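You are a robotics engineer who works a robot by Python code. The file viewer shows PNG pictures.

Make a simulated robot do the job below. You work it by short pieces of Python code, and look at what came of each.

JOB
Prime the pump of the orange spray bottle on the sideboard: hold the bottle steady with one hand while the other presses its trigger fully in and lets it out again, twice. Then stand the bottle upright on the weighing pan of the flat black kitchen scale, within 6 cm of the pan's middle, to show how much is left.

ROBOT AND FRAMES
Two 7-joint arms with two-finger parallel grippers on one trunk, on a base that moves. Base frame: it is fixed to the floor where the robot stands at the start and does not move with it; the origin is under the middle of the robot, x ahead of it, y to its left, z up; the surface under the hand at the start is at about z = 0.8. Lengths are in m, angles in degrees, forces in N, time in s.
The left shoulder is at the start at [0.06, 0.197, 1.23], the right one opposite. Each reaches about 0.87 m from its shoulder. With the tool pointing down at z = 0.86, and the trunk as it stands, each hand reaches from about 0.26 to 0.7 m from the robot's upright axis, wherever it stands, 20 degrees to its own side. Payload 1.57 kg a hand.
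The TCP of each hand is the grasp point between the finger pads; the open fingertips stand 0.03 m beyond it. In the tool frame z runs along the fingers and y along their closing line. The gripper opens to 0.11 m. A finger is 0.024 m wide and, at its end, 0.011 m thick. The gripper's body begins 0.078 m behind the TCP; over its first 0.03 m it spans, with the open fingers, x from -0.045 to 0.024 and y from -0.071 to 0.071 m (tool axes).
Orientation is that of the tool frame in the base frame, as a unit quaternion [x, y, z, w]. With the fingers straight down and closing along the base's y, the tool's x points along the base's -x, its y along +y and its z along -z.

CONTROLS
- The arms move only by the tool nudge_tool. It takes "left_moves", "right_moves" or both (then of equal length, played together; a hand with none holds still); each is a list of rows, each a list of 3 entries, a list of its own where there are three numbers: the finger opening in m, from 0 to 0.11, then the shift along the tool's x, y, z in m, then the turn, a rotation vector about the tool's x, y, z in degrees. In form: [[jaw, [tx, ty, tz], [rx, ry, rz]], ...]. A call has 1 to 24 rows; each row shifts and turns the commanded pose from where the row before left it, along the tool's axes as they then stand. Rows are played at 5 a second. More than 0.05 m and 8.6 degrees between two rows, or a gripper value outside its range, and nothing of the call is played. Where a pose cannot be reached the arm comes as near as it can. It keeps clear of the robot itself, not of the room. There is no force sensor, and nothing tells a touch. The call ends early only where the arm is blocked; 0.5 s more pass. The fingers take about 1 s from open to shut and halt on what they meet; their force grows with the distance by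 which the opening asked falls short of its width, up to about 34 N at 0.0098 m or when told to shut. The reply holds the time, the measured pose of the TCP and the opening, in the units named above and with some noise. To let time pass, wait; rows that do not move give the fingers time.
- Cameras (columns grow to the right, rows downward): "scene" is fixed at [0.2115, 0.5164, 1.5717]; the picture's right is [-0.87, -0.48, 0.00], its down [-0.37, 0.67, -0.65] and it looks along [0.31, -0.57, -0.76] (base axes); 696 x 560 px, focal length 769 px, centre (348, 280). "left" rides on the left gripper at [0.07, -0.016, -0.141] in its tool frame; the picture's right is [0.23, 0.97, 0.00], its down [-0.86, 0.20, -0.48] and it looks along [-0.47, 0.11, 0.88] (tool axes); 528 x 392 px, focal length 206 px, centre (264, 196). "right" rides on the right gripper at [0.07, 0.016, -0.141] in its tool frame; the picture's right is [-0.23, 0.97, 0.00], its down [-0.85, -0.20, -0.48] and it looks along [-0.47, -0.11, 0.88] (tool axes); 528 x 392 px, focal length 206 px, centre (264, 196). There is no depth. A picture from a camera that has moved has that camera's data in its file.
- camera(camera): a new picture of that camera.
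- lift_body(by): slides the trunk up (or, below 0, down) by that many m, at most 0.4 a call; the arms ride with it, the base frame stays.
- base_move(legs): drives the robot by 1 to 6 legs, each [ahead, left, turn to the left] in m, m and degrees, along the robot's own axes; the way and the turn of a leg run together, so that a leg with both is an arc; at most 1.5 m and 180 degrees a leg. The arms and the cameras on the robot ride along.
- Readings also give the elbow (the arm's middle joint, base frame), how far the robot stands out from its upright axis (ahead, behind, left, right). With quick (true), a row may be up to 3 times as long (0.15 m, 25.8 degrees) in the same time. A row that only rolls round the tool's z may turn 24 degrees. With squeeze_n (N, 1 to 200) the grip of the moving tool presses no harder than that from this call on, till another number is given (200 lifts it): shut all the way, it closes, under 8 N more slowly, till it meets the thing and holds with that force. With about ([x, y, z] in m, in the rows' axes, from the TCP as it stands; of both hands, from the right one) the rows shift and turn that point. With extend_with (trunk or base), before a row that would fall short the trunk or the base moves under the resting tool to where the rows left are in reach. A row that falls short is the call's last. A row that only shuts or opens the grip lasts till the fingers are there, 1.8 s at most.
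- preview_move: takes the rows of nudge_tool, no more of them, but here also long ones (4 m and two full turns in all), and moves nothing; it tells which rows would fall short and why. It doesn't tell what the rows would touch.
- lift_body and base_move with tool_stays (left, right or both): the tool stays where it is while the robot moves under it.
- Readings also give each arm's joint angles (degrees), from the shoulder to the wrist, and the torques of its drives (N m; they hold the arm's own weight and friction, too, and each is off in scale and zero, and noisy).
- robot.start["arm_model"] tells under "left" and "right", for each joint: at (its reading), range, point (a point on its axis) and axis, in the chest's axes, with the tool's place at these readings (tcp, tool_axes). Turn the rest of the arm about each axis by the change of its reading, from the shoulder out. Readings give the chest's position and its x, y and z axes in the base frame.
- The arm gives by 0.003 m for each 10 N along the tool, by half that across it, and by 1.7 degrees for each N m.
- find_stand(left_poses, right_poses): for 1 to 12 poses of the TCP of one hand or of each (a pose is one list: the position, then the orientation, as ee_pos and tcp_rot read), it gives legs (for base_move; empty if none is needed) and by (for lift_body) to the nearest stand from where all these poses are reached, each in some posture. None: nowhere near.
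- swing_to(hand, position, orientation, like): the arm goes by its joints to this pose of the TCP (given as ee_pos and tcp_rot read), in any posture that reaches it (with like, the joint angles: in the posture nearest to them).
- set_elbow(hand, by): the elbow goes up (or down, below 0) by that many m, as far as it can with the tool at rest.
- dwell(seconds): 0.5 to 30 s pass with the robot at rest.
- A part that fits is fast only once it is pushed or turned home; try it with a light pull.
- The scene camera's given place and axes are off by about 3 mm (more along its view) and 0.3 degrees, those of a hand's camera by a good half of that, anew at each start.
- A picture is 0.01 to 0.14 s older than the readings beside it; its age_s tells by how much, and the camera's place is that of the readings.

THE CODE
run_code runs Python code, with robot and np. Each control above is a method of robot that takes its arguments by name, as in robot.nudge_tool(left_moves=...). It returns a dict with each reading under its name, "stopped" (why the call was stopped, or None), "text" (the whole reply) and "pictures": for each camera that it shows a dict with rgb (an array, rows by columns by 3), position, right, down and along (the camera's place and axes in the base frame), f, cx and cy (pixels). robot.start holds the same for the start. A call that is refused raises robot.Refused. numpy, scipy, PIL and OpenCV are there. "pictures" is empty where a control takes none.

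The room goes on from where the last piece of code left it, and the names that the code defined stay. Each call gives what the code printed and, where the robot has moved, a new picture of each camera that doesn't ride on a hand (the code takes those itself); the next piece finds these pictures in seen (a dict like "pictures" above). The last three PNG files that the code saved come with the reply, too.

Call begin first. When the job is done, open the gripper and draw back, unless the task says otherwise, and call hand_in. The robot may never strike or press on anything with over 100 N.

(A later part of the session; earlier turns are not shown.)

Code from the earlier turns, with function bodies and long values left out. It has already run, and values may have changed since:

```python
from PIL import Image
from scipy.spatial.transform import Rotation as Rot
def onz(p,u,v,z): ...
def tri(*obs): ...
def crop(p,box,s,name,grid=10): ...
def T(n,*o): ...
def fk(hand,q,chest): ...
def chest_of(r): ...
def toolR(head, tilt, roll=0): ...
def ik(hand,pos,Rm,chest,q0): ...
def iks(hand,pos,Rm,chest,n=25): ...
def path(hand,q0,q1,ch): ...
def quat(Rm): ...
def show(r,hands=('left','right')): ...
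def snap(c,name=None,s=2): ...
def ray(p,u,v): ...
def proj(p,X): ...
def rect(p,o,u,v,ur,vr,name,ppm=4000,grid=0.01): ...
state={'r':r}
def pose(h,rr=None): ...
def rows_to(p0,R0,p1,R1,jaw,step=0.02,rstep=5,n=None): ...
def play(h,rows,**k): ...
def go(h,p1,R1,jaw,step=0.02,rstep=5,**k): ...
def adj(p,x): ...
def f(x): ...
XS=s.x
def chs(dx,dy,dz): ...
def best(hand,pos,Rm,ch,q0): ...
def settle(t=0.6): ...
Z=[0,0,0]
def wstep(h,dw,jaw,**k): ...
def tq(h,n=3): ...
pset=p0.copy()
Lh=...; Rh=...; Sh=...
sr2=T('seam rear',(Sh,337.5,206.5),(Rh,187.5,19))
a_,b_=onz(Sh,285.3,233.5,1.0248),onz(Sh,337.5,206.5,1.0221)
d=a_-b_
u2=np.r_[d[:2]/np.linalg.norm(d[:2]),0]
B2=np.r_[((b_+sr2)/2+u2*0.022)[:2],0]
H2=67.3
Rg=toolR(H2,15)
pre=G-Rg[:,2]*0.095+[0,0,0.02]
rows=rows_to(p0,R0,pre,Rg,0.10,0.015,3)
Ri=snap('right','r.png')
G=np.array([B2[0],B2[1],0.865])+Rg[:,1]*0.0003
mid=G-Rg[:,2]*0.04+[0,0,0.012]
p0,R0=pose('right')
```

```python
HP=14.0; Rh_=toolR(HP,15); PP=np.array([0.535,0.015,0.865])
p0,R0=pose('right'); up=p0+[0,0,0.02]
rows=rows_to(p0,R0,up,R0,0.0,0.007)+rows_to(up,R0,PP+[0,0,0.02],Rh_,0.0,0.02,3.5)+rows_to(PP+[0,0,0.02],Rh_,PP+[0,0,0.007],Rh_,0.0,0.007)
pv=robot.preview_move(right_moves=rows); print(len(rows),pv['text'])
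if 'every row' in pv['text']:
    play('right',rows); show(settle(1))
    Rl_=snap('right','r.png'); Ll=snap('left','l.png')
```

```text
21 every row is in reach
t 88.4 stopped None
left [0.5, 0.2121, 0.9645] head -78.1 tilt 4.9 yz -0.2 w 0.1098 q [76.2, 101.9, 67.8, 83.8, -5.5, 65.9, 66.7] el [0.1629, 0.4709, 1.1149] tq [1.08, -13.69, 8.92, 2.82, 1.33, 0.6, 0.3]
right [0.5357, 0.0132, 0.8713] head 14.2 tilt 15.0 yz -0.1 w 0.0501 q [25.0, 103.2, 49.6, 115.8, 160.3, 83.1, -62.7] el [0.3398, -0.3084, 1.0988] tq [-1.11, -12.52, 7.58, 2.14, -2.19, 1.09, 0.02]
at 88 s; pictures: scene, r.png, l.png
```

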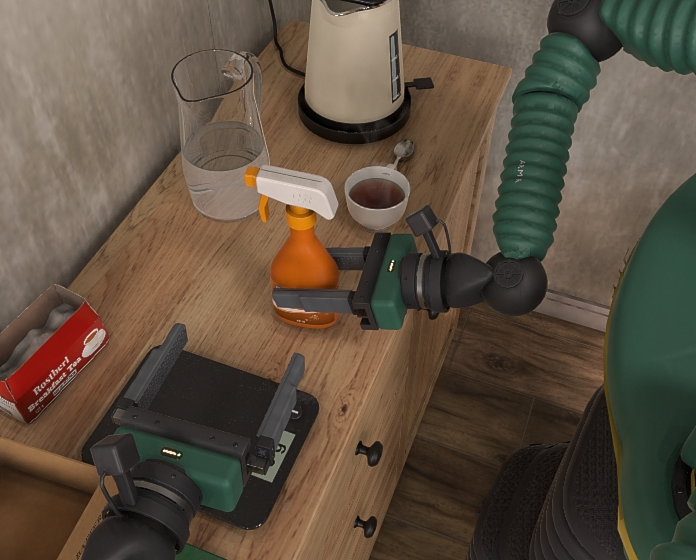

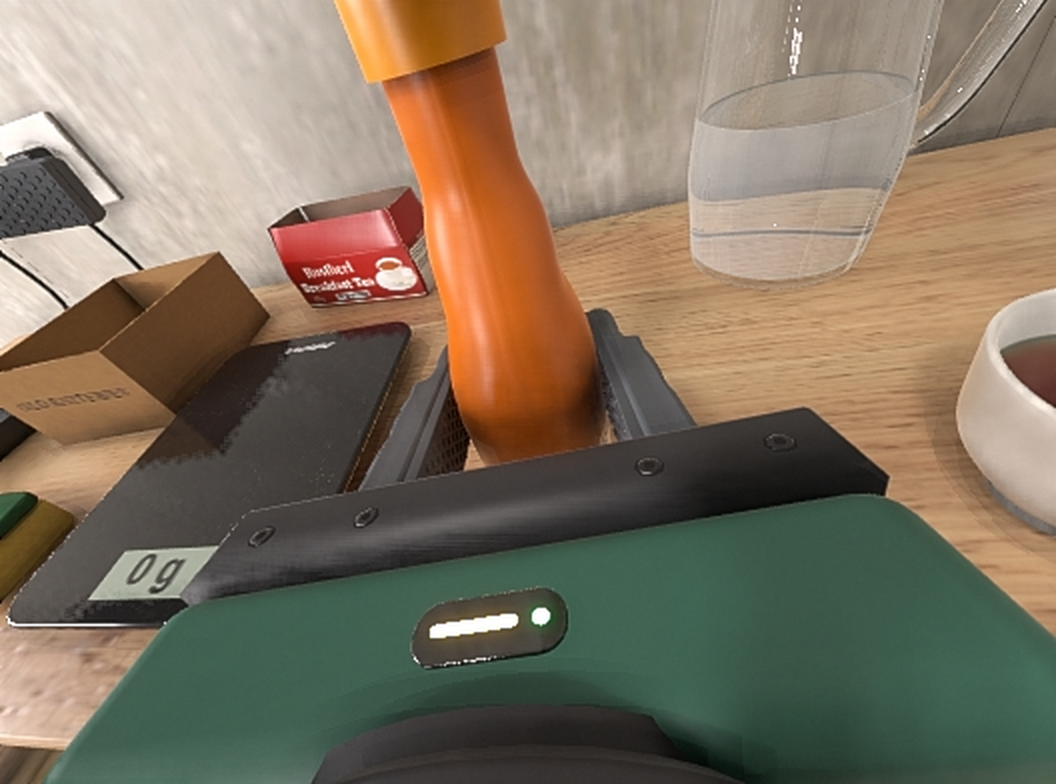

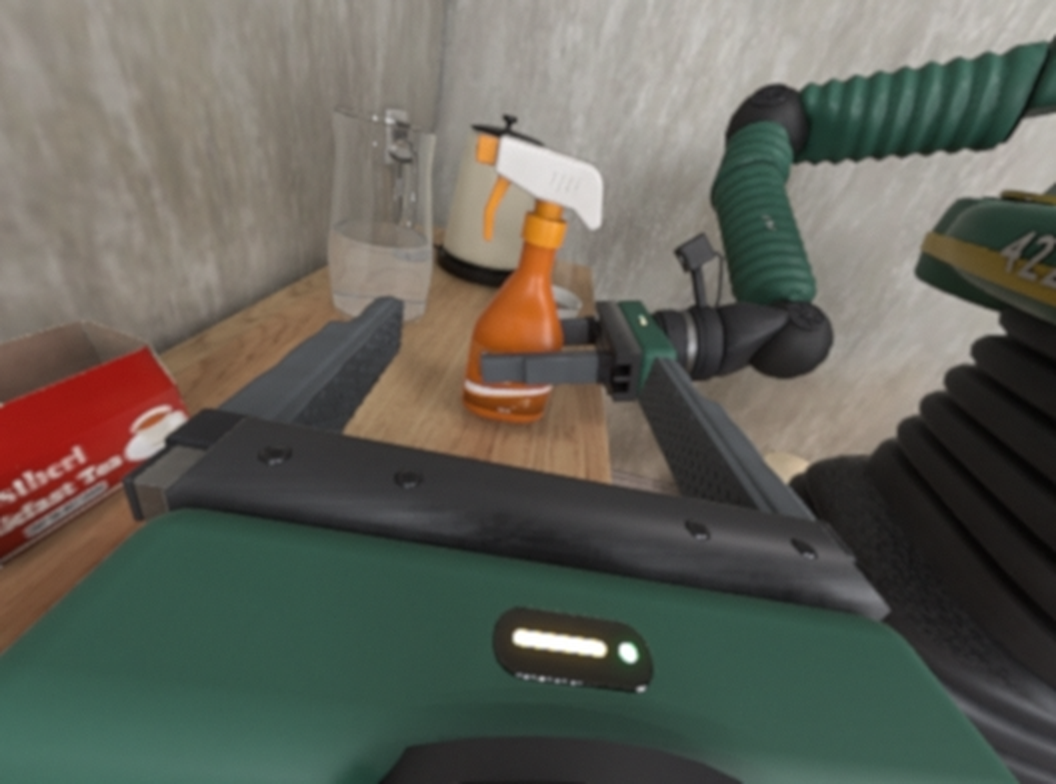

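```python
t0,p_=tq('right',2); print(t0,p_)
for dz in [0.003,0.0015,0.0015,0.0015,0.001,0.001,0.001]:
    wstep('right',[0,0,-dz],0.0); t,p_=tq('right',1); print(dz,p_,t-t0)
    if t[4]>t0[4]+0.6: break
pr,Rr=pose('right'); un=np.r_[Rr[:2,2]/np.linalg.norm(Rr[:2,2]),0]; HN=np.degrees(np.arctan2(un[1],un[0]))
AX=np.r_[pr[:2],0]
Rpin=toolR(HN-90,0); ap=Rpin[:,2]
PIN=AX+un*0.015+[0,0,0.954]
go('left',PIN-ap*0.075,Rpin,0.09,step=0.015); show(settle(1))
Lm=snap('left','l.png'); Sm=adj(snap('scene'),XS)
rect(Lm,AX,-un,[0,0,1],(-0.08,0.06),(0.90,1.04),'a.png',ppm=6000)
rect(Sm,AX,-un,[0,0,1],(-0.08,0.06),(0.90,1.04),'b.png',ppm=6000)
```

```text
[ -1.51  -12.73    8.045   2.245  -2.135   1.065   0.025] [0.5357 0.0131 0.8713]
0.003 [0.5354 0.0154 0.8673] [ 0.28  -0.02  -0.165  0.005 -0.025 -0.075  0.005]
0.0015 [0.534  0.0154 0.8662] [ 0.09  -0.26  -0.095 -0.215 -0.005 -0.045 -0.115]
0.0015 [0.5359 0.0151 0.8651] [ 0.13  -0.19  -0.605  0.065  0.025 -0.095 -0.065]
0.0015 [0.5354 0.014  0.8645] [-0.46   2.35  -2.135 -0.235  1.225 -0.625  0.055]
t 96.8 stopped None
left [0.5323, 0.0891, 0.9534] head -75.6 tilt 0.0 yz 0.3 w 0.0898 q [66.8, 110.4, 69.5, 89.3, -3.4, 48.7, 63.8] el [0.2041, 0.4364, 1.0705] tq [0.89, -12.38, 8.32, 3.99, 1.07, 0.67, 0.38]
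right [0.5352, 0.0139, 0.8645] head 14.3 tilt 14.8 yz -0.1 w 0.0501 q [25.9, 105.3, 49.8, 114.8, 158.5, 82.3, -64.0] el [0.3345, -0.3089, 1.088] tq [-1.56, -10.26, 5.1, 2.26, -0.68, 0.38, 0.12]
at 97 s; pictures: scene, l.png, a.png, b.png
```

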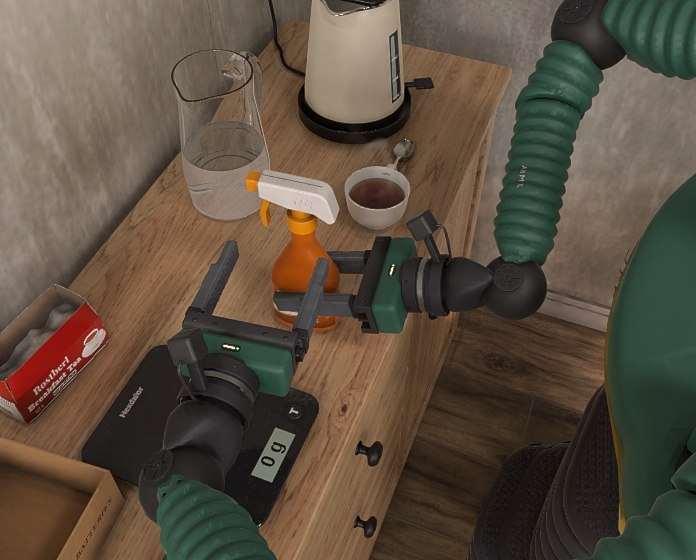

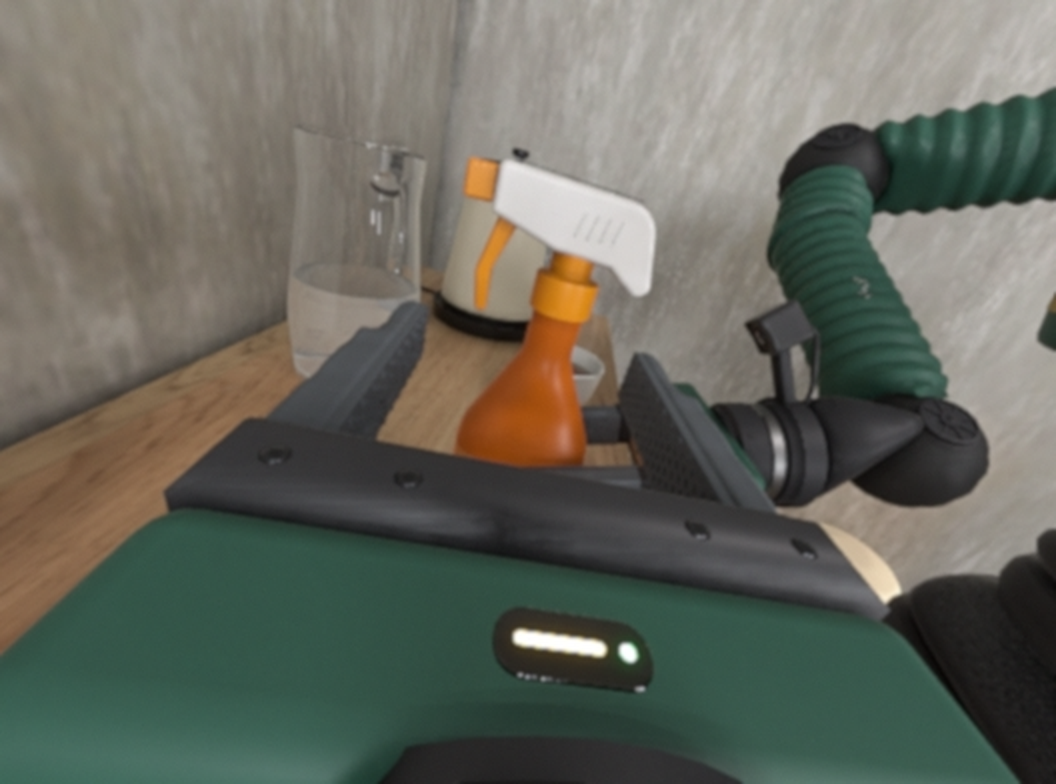

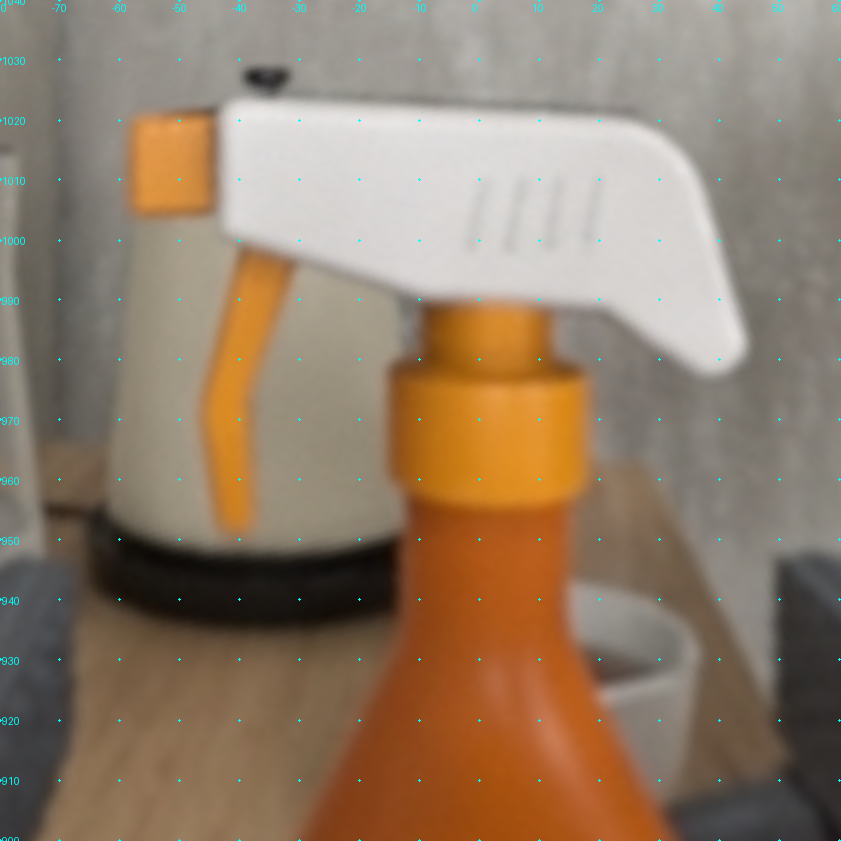

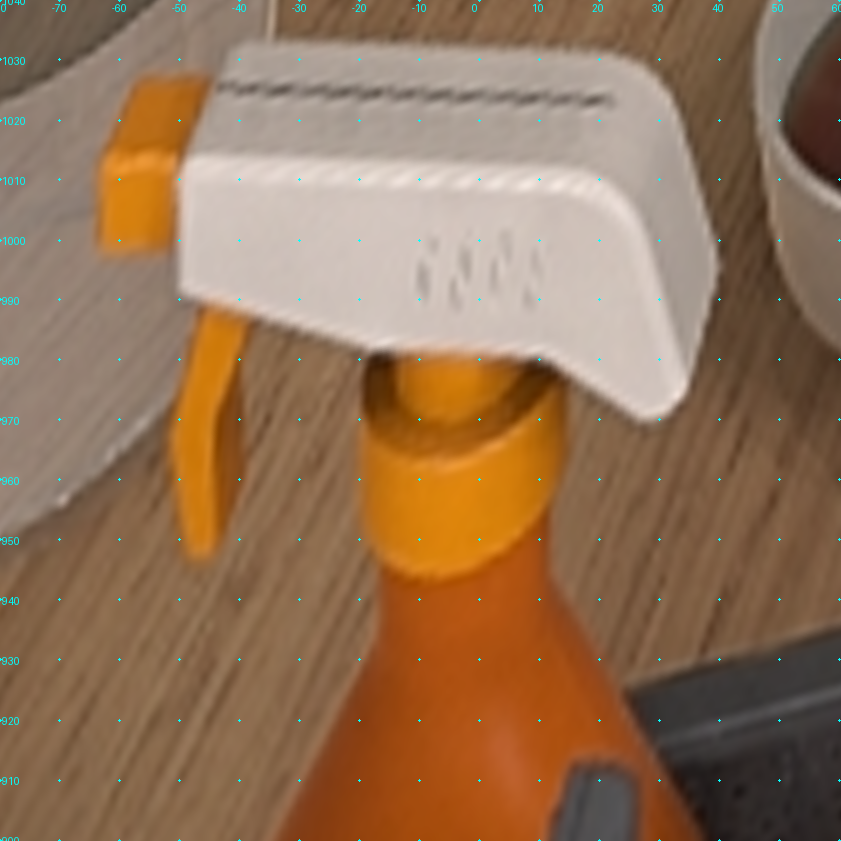

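```python
PIN=AX+un*0.014+[0,0,0.954]
go('left',PIN-ap*0.002,Rpin,0.09,step=0.008); show(settle(1))
def look(tag,scene=True):
    Lx=snap('left'); ims=[rect(Lx,AX,-un,[0,0,1],(-0.075,0.055),(0.925,1.03),None,ppm=5000)]
    Sx=adj(snap('scene'),XS); ims.append(rect(Sx,AX,-un,[0,0,1],(-0.075,0.055),(0.925,1.03),None,ppm=5000))
    im=Image.fromarray(np.hstack([np.array(i) for i in ims]))
    if tag: im.save(tag)
    return Lx,Sx,im
Ln,Sn,imn=look('a.png'); Rn=snap('right','r.png')
Image.fromarray(Ln['rgb']).resize((1056,784),Image.LANCZOS).save('l.png')
```

```text
t 100.0 stopped None
left [0.547, 0.0203, 0.9531] head -76.2 tilt -0.0 yz -0.1 w 0.0898 q [58.1, 113.1, 72.2, 89.0, -3.6, 41.0, 63.6] el [0.2361, 0.4113, 1.0612] tq [1.22, -12.26, 8.97, 4.45, 0.83, 0.56, 0.34]
right [0.5351, 0.0138, 0.8645] head 14.3 tilt 15.0 yz -0.1 w 0.0501 q [25.9, 105.3, 49.8, 114.8, 158.5, 82.3, -64.0] el [0.3345, -0.3089, 1.088] tq [-1.98, -10.17, 5.38, 2.23, -0.75, 0.47, 0.13]
at 100 s; pictures: scene, a.png, r.png, l.png
```

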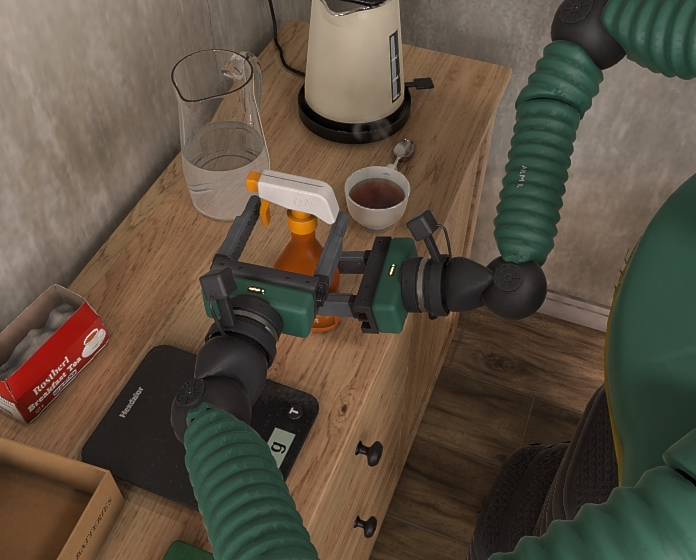

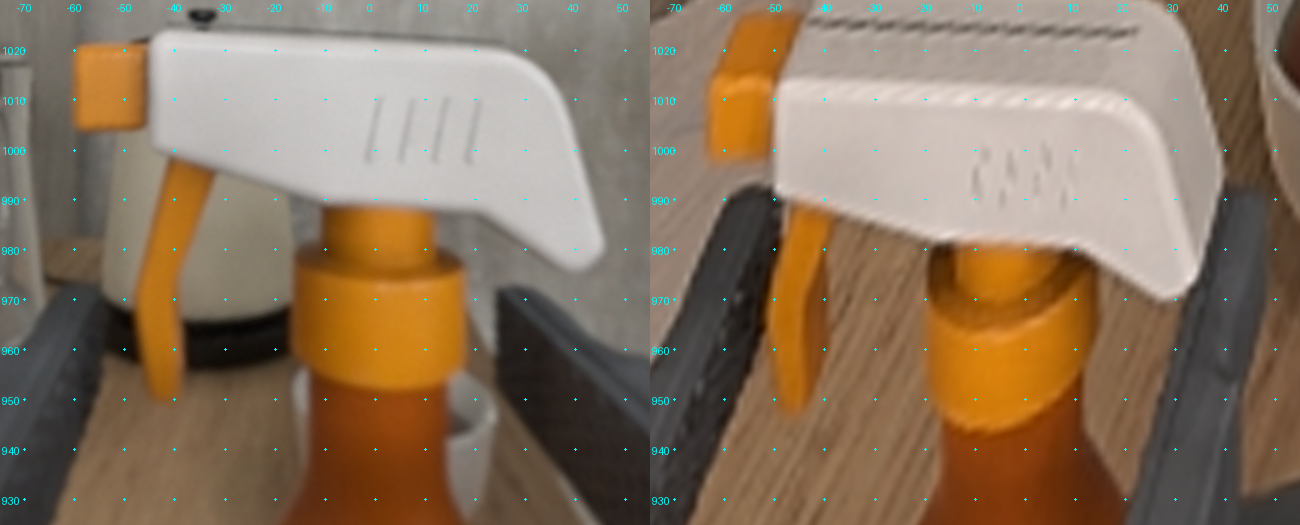

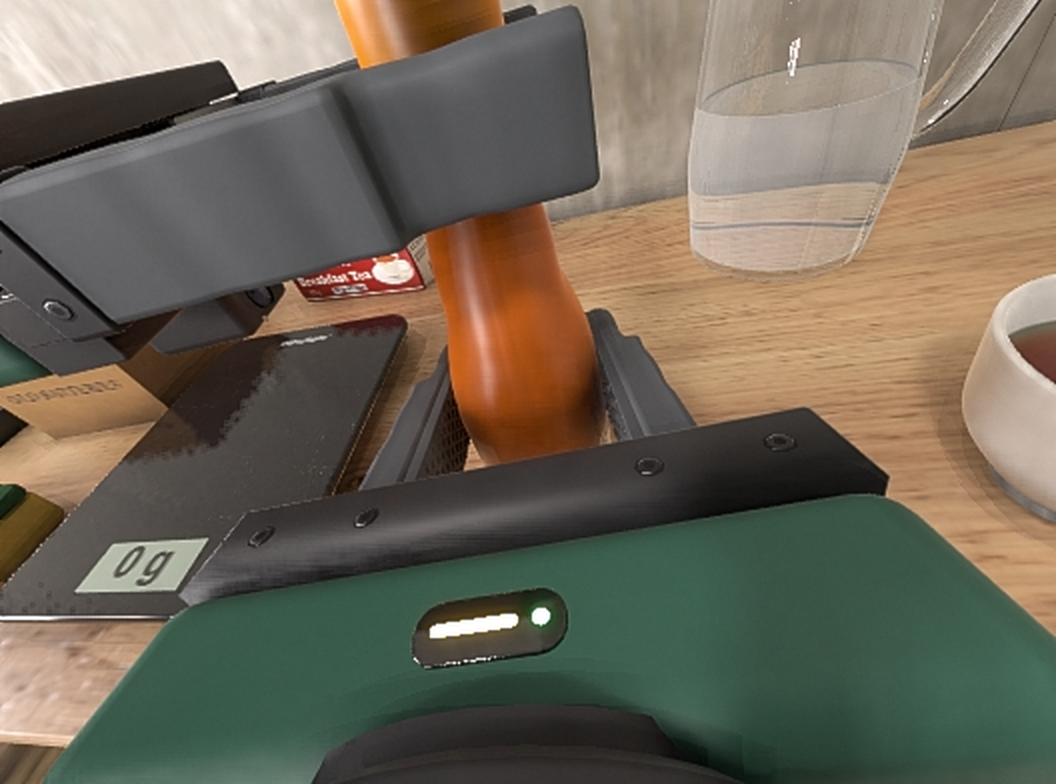

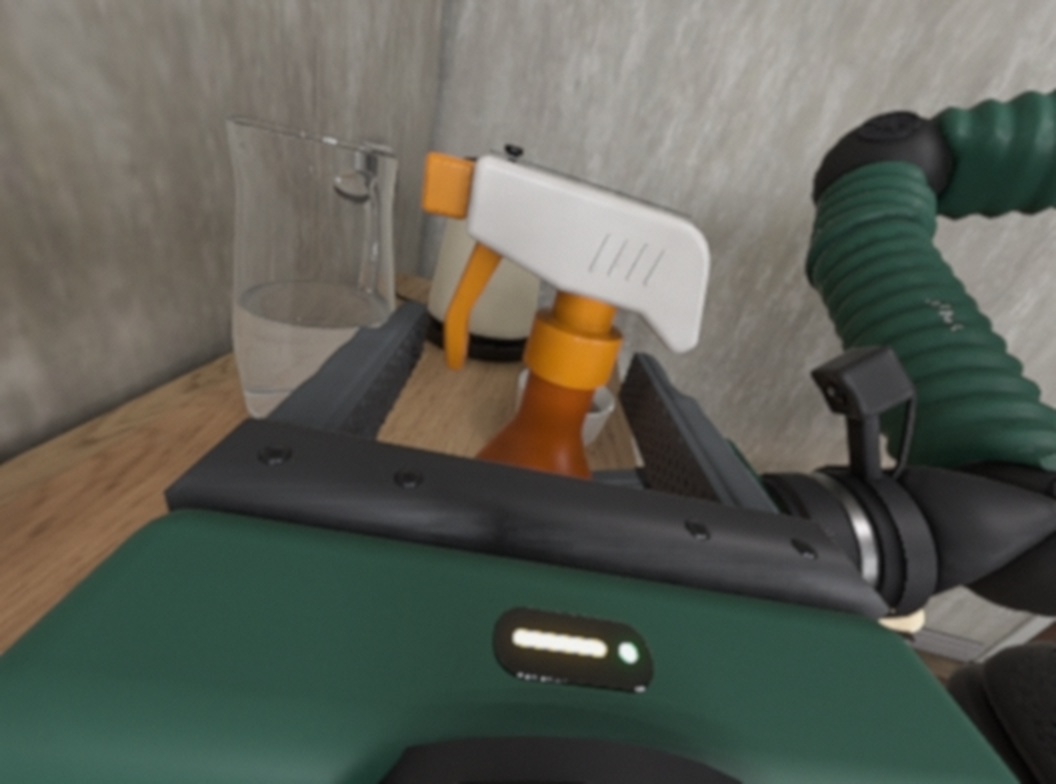

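```python
REAR=0.0175
def ucoord():
    p,_=pose('left'); return -(p-AX)@un
def log(tag):
    rr=state['r']; w=rr['left_width']
    print(tag,'t',rr['time_s'],'w',w,'tcp_u %.1f rear %.1f'%(ucoord()*1e3,(ucoord()+w/2)*1e3),'z',rr['left_ee_pos'][2],'Ltq',rr['left_joint torques'][3:],'R',rr['right_ee_pos'],rr['right_width'],rr['right_joint torques'][3:])
dy=(REAR-0.0635/2)-ucoord()
play('left',[[0.08,[0,dy,0],Z],[0.07,Z,Z],[0.07,Z,Z]],squeeze_n=200); settle(0.5); log('0.070')
frames=[look(None)[2]]
wprev=0.0635
for wc in [0.064,0.060,0.056]:
    est=max(0,(wprev-wc-0.001))/2 if wc<0.063 else 0
    play('left',[[wc,[0,est,0],Z],[wc,Z,Z]]); log(str(wc)); wprev=min(state['r']['left_width'],0.0635)
    frames.append(look(None)[2])
Image.fromarray(np.vstack([np.array(f_) for f_ in frames[1:]])).save('a.png')
```

```text
0.070 t 101.4 w 0.07 tcp_u -16.1 rear 18.9 z 0.9541 Ltq [4.65, 1.03, 0.56, 0.34] R [0.5351, 0.0138, 0.8645] 0.0501 [2.17, -0.84, 0.41, 0.15]
0.064 t 102.2 w 0.0639 tcp_u -16.0 rear 16.0 z 0.9539 Ltq [4.67, 0.96, 0.56, 0.38] R [0.5351, 0.0138, 0.8645] 0.0501 [2.11, -0.79, 0.45, 0.03]
0.06 t 102.7 w 0.0611 tcp_u -13.5 rear 17.1 z 0.9547 Ltq [4.98, 0.91, 1.19, 0.25] R [0.535, 0.0138, 0.8647] 0.0501 [1.84, -0.53, 0.32, 0.05]
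0.056 t 103.4 w 0.0578 tcp_u -11.9 rear 17.0 z 0.9539 Ltq [5.99, 1.03, 1.48, 0.29] R [0.5348, 0.0136, 0.8647] 0.05 [1.63, -0.61, 0.4, -0.02]
at 103 s; pictures: scene, a.png
```

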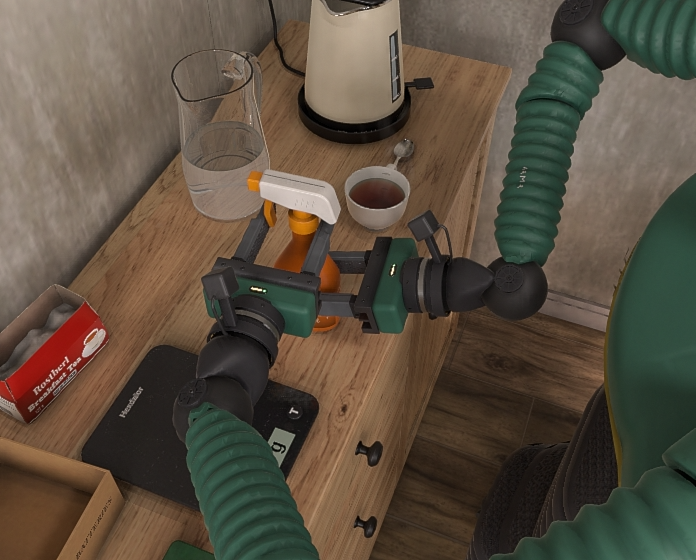

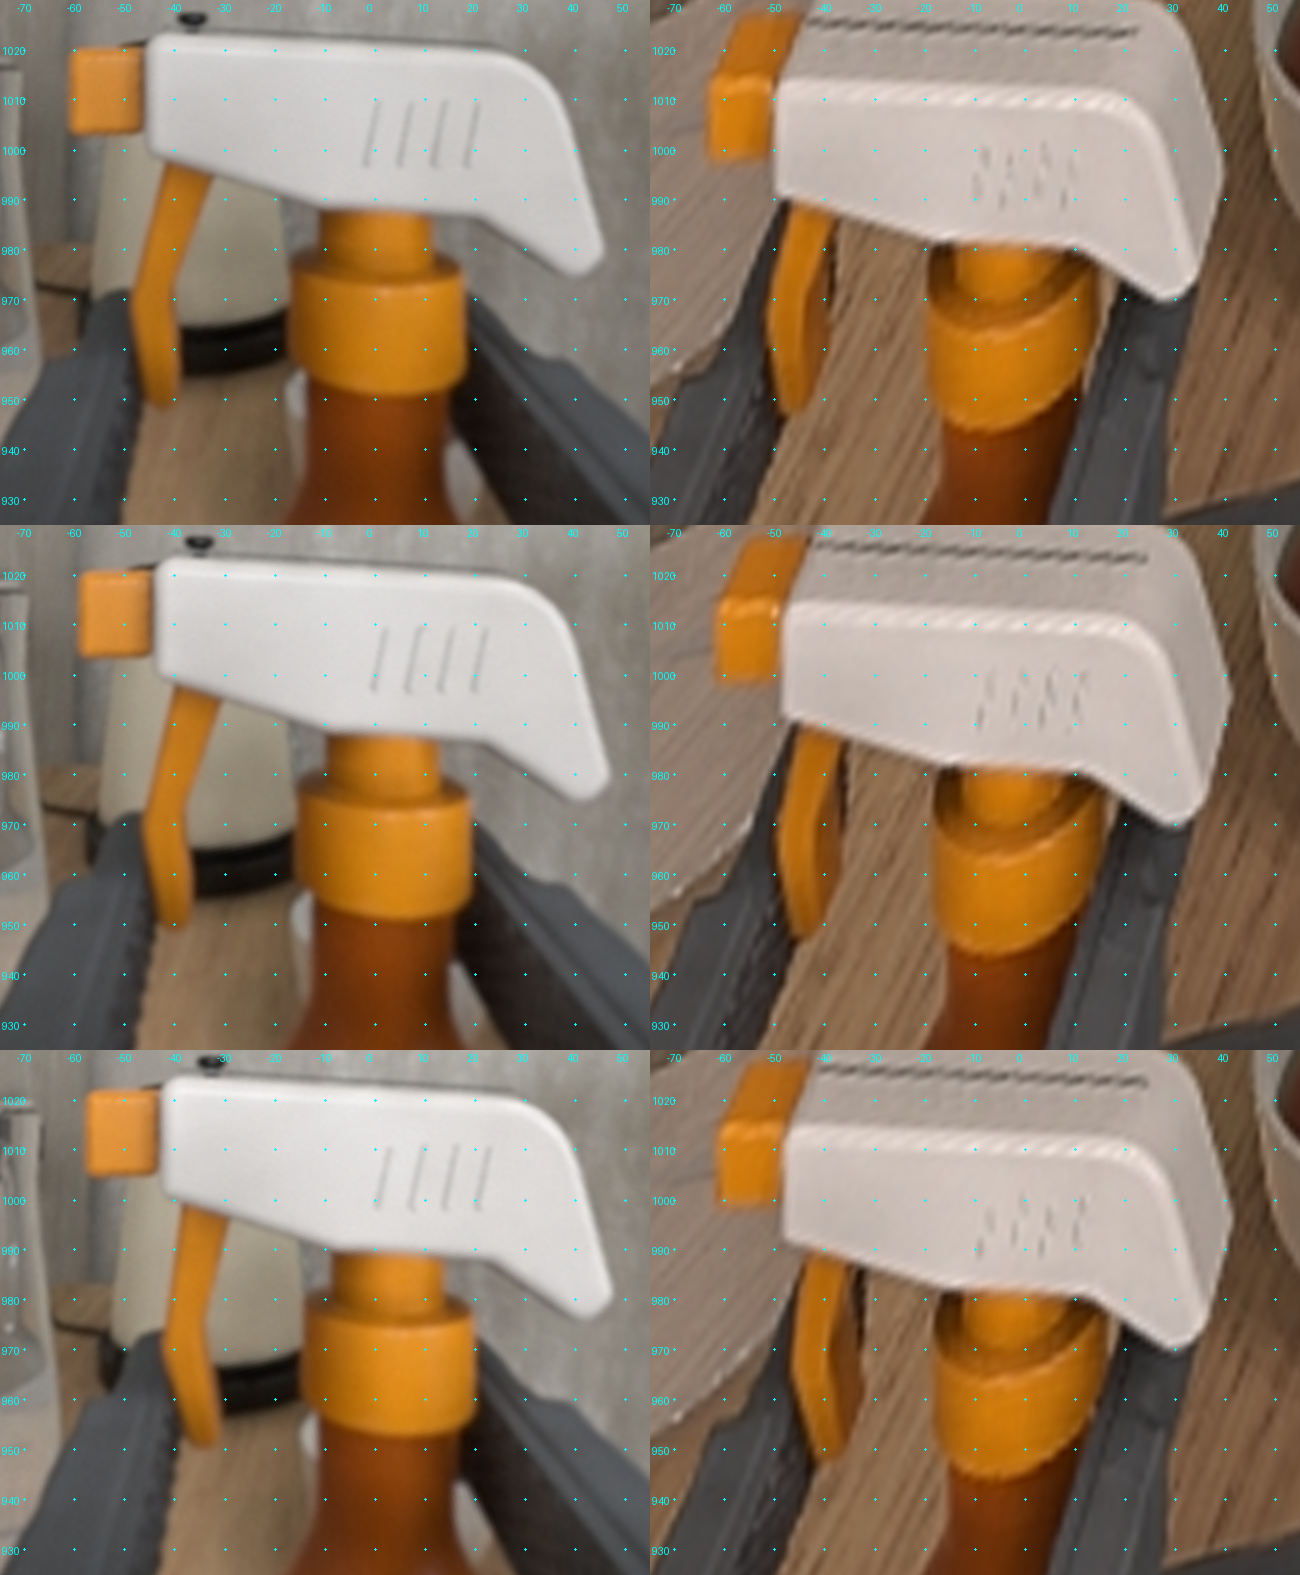

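```python
REAR=0.0155
frames=[]
hist=[(0.056,0.0578)]
wc=0.056
for i in range(6):
    wc-=0.004
    w=state['r']['left_width']
    moved=hist[-2][1]-hist[-1][1] if len(hist)>1 else 0.0033
    west=w-max(0.0,moved)*0.8
    dy=float(np.clip((REAR-west/2)-ucoord(),-0.001,0.002))
    play('left',[[wc,[0,dy,0],Z],[wc,Z,Z],[wc,Z,Z]]); log('%.3f dy %.1f'%(wc,dy*1e3))
    hist.append((wc,state['r']['left_width'])); frames.append(look(None)[2])
    if state['r']['left_width']-wc>0.0095: break
Image.fromarray(np.vstack([np.array(f_) for f_ in frames[-3:]])).save('a.png')
```

```text
0.052 dy -0.2 t 104.4 w 0.0546 tcp_u -11.4 rear 15.9 z 0.9536 Ltq [5.14, 1.22, 0.91, 0.34] R [0.5353, 0.0136, 0.8646] 0.05 [1.99, -0.76, 0.29, 0.02]
0.048 dy 0.8 t 105.4 w 0.0508 tcp_u -10.8 rear 14.6 z 0.9539 Ltq [3.56, 1.28, 0.41, 0.15] R [0.5355, 0.014, 0.8645] 0.05 [2.87, -0.71, 0.17, 0.15]
0.044 dy 2.0 t 106.1 w 0.049 tcp_u -8.8 rear 15.7 z 0.9537 Ltq [4.66, 1.0, 0.58, 0.12] R [0.5353, 0.014, 0.8646] 0.05 [2.87, -0.86, 0.16, 0.17]
0.040 dy 0.5 t 106.9 w 0.0487 tcp_u -8.3 rear 16.1 z 0.9537 Ltq [5.12, 1.17, 0.86, 0.29] R [0.5344, 0.0131, 0.8637] 0.05 [2.24, -0.78, 0.16, 0.09]
0.036 dy -0.4 t 107.7 w 0.0487 tcp_u -8.5 rear 15.8 z 0.9536 Ltq [5.04, 1.22, 0.71, 0.23] R [0.5344, 0.0131, 0.8636] 0.05 [2.91, -0.65, 0.27, 0.08]
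at 108 s; pictures: scene, a.png
```

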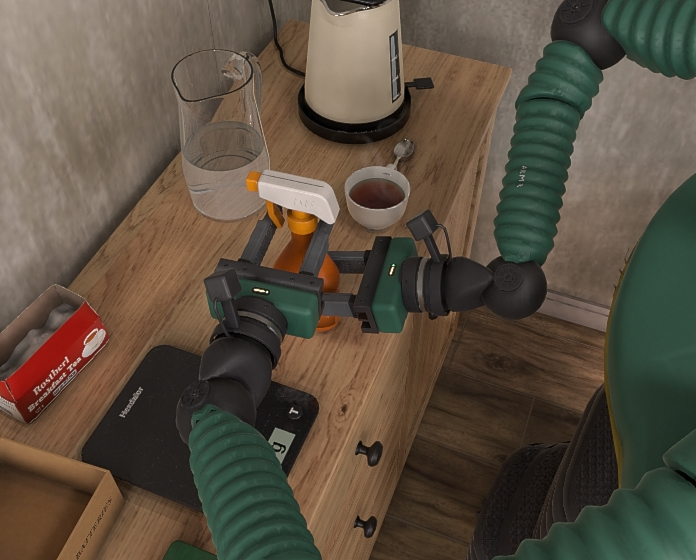

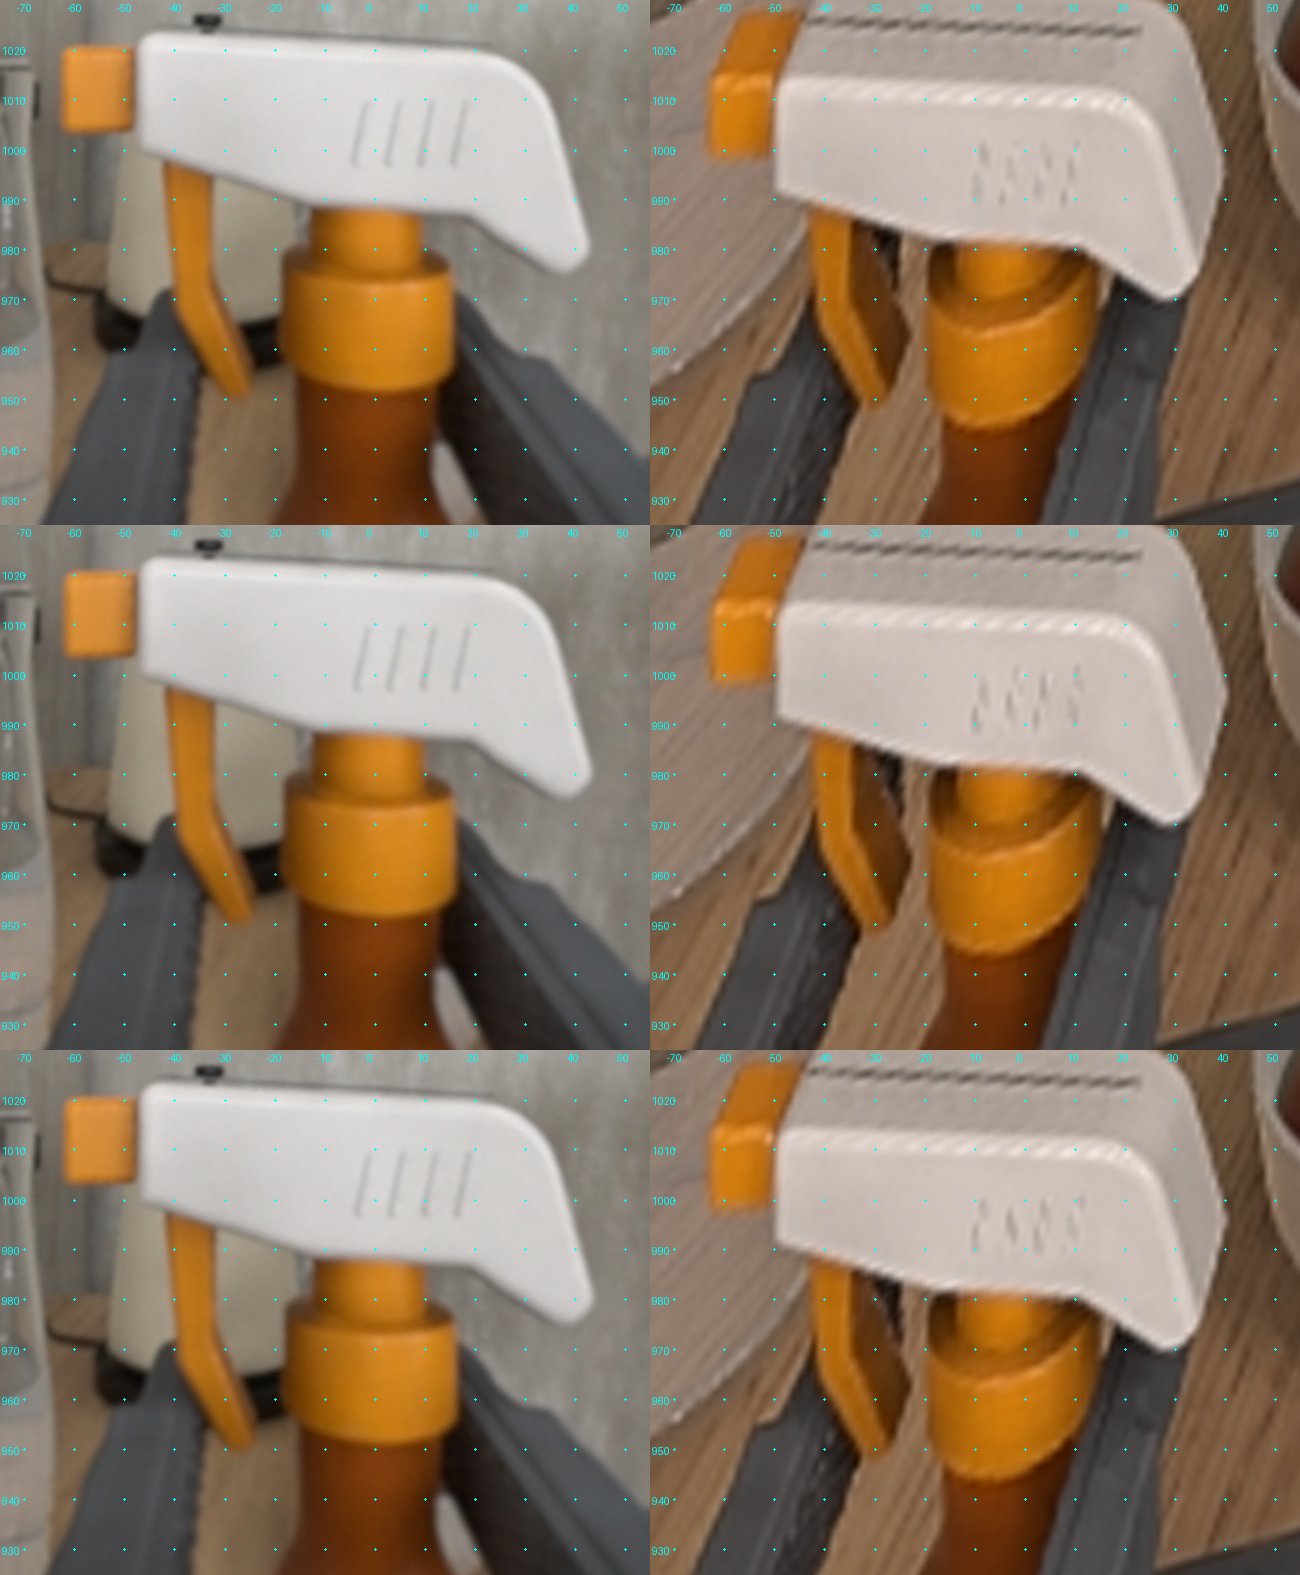

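```python
def relrows():
    return [[0.046,Z,Z],[0.050,[0,-0.0018,0],Z],[0.054,[0,-0.0018,0],Z],[0.058,[0,-0.0018,0],Z],[0.062,[0,-0.0014,0],Z],[0.066,Z,Z],[0.072,Z,Z],[0.072,Z,Z]]
play('left',relrows()); settle(1.0); log('out')
Lo,So,imo=look(None)
Image.fromarray(np.vstack([np.array(imn),np.array(imo)])).save('a.png')
```

```text
out t 110.7 w 0.0724 tcp_u -15.0 rear 21.2 z 0.9541 Ltq [4.2, 0.93, 0.58, 0.29] R [0.5342, 0.0131, 0.8638] 0.05 [2.35, -0.71, 0.3, 0.07]
at 111 s; pictures: scene, a.png
```

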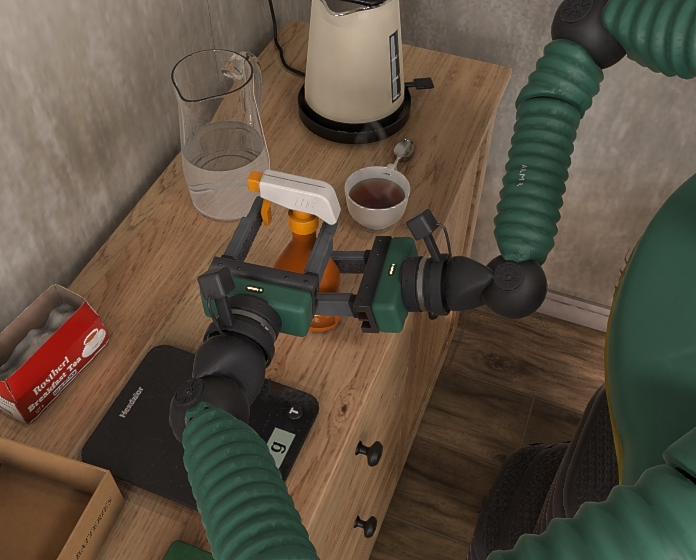

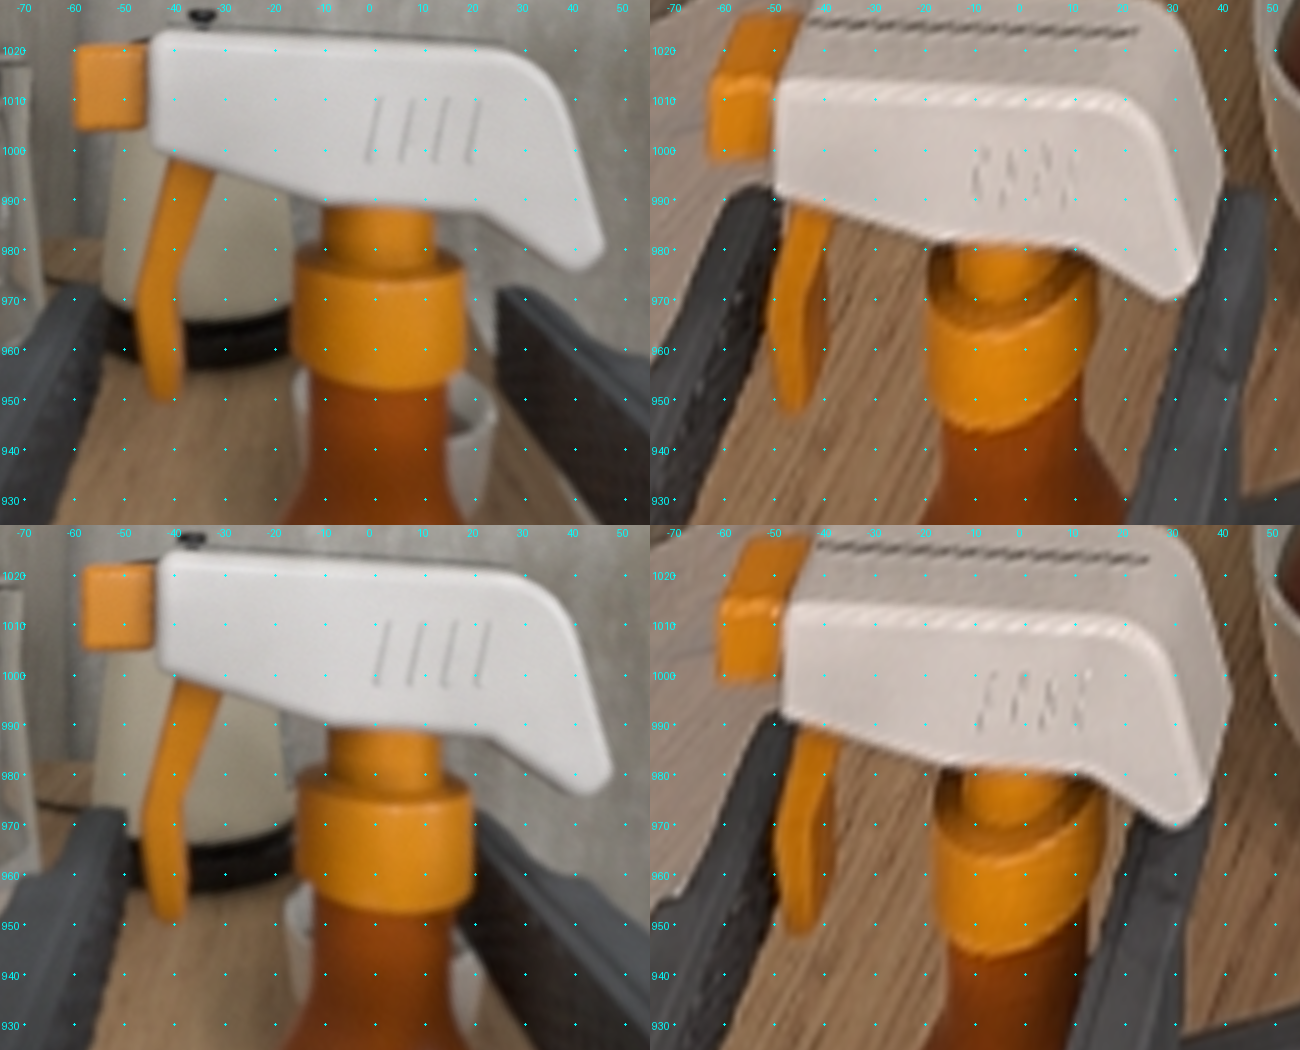

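```python
rows=[[0.067,Z,Z],[0.062,[0,0.0006,0],Z],[0.058,[0,0.0015,0],Z],[0.054,[0,0.0017,0],Z],[0.050,[0,0.0017,0],Z],[0.046,[0,0.0013,0],Z],[0.042,Z,Z],[0.038,Z,Z],[0.038,Z,Z],[0.038,Z,Z]]
play('left',rows); log('in'); Lp,Sp,imp=look(None)
if state['r']['left_width']<0.0495:
    play('left',relrows()); settle(1.0); log('out')
Lq,Sq,imq=look(None)
Image.fromarray(np.vstack([np.array(imp),np.array(imq)])).save('a.png')
Image.fromarray(Sp['rgb']).save('b.png')
```

```text
in t 113.6 w 0.0484 tcp_u -9.7 rear 14.5 z 0.9554 Ltq [4.48, 1.14, 0.5, 0.17] R [0.5341, 0.0141, 0.8643] 0.05 [2.51, -0.88, 0.49, 0.03]
out t 116.6 w 0.0718 tcp_u -16.3 rear 19.6 z 0.9549 Ltq [4.35, 0.94, 0.66, 0.33] R [0.5338, 0.014, 0.8644] 0.05 [2.21, -1.06, 0.38, 0.06]
at 117 s; pictures: scene, a.png, b.png
```

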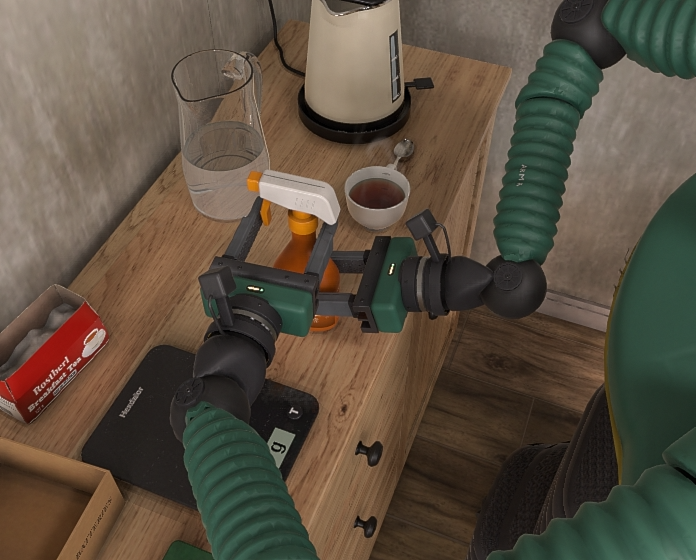

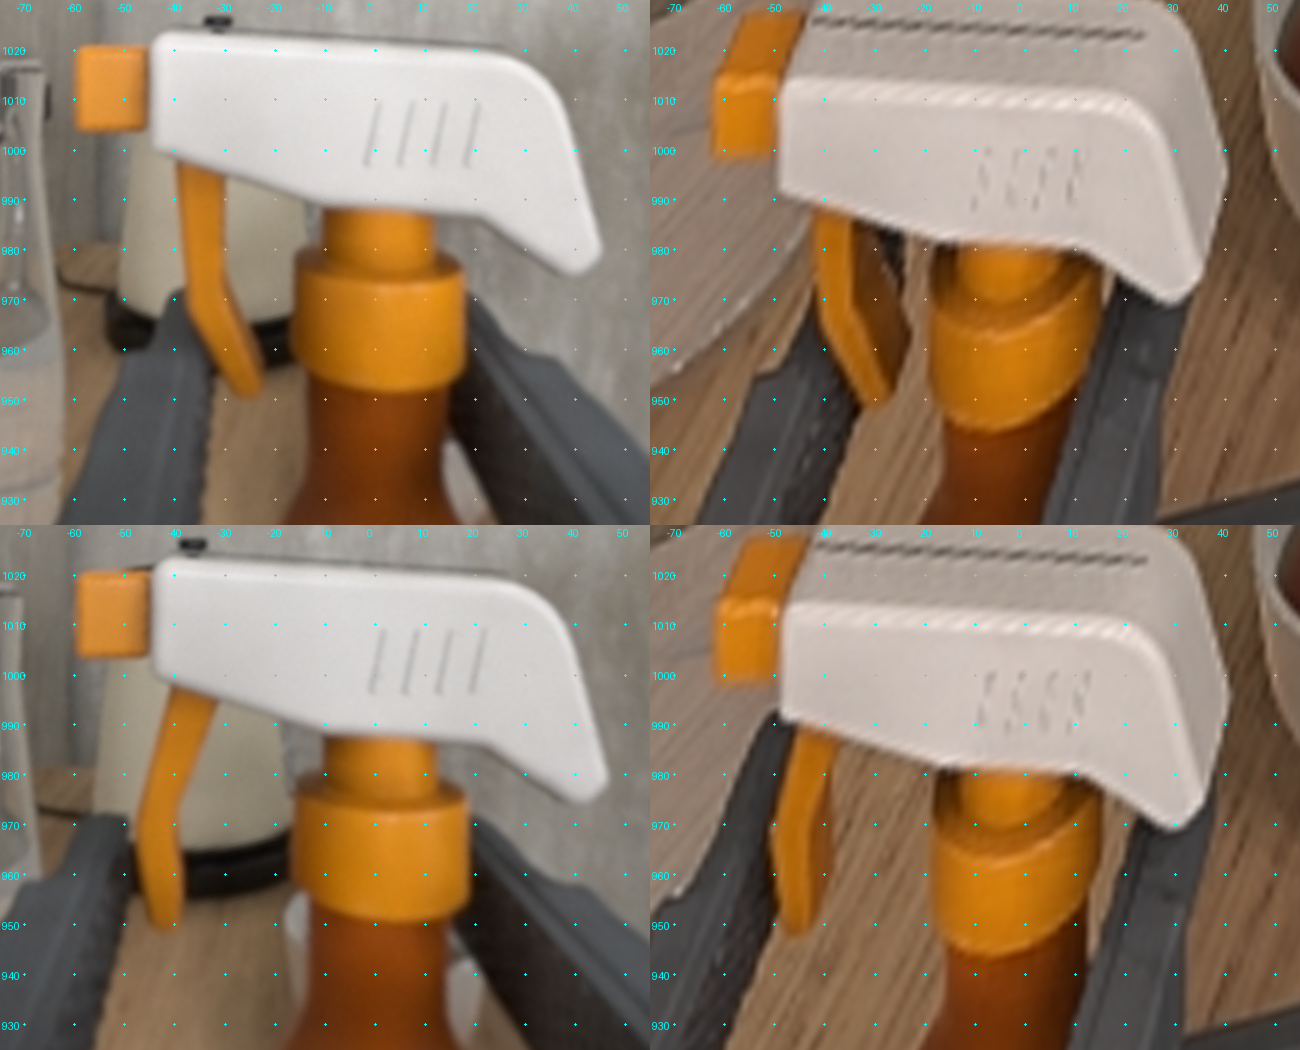

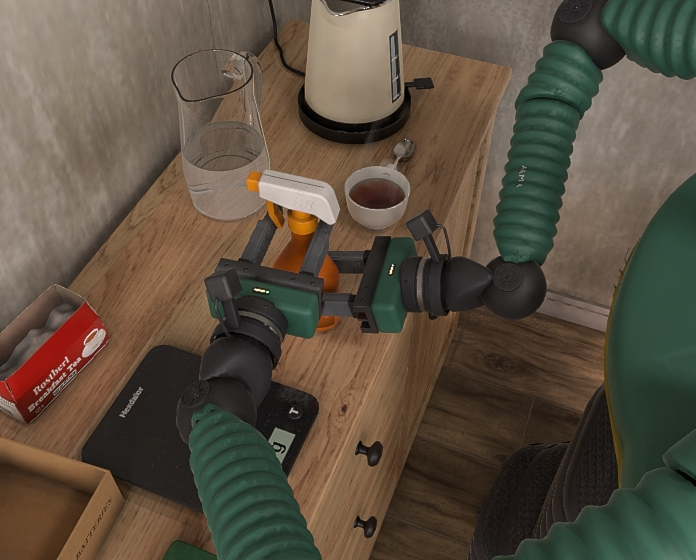

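```python
p0,R0=pose('left')
Wa=p0-R0[:,2]*0.10; Wb=np.array([0.46,0.42,1.02]); Rw=toolR(-60,8)
rows=[[0.09,Z,Z]]+rows_to(p0,R0,Wa,R0,0.09,0.015)+rows_to(Wa,R0,Wb,Rw,0.09,0.025,4)
pv=robot.preview_move(left_moves=rows); print(len(rows),pv['text'])
if 'every row' in pv['text']:
    play('left',rows); show(settle(1))
    Lr=snap('left','l.png')
SC=np.array([0.558,0.218,0.0]); Rsc=toolR(42,15)
p0,R0=pose('right'); up=p0+[0,0,0.05]
rowsR=rows_to(p0,R0,up,R0,0.0,0.012)+rows_to(up,R0,SC+[0,0,0.912],Rsc,0.0,0.016,3)
print(len(rowsR),robot.preview_move(right_moves=rowsR+rows_to(SC+[0,0,0.912],Rsc,SC+[0,0,0.88],Rsc,0.0))['text'])
```

```text
21 every row is in reach
t 122.7 stopped None
left [0.4605, 0.4213, 1.0173] head -60.5 tilt 7.8 yz 0.2 w 0.0897 q [93.0, 93.3, 69.4, 73.5, -1.1, 77.7, 70.6] el [0.0771, 0.4981, 1.1605] tq [1.34, -15.38, 8.32, 1.23, 1.37, 0.39, 0.35]
right [0.5337, 0.0141, 0.8643] head 14.2 tilt 15.2 yz -0.0 w 0.05 q [26.1, 105.1, 50.0, 114.9, 158.9, 82.0, -64.0] el [0.3376, -0.3094, 1.0896] tq [-1.75, -10.38, 5.92, 2.15, -1.14, 0.38, 0.06]
18 every row is in reach
at 123 s; pictures: scene, l.png
```

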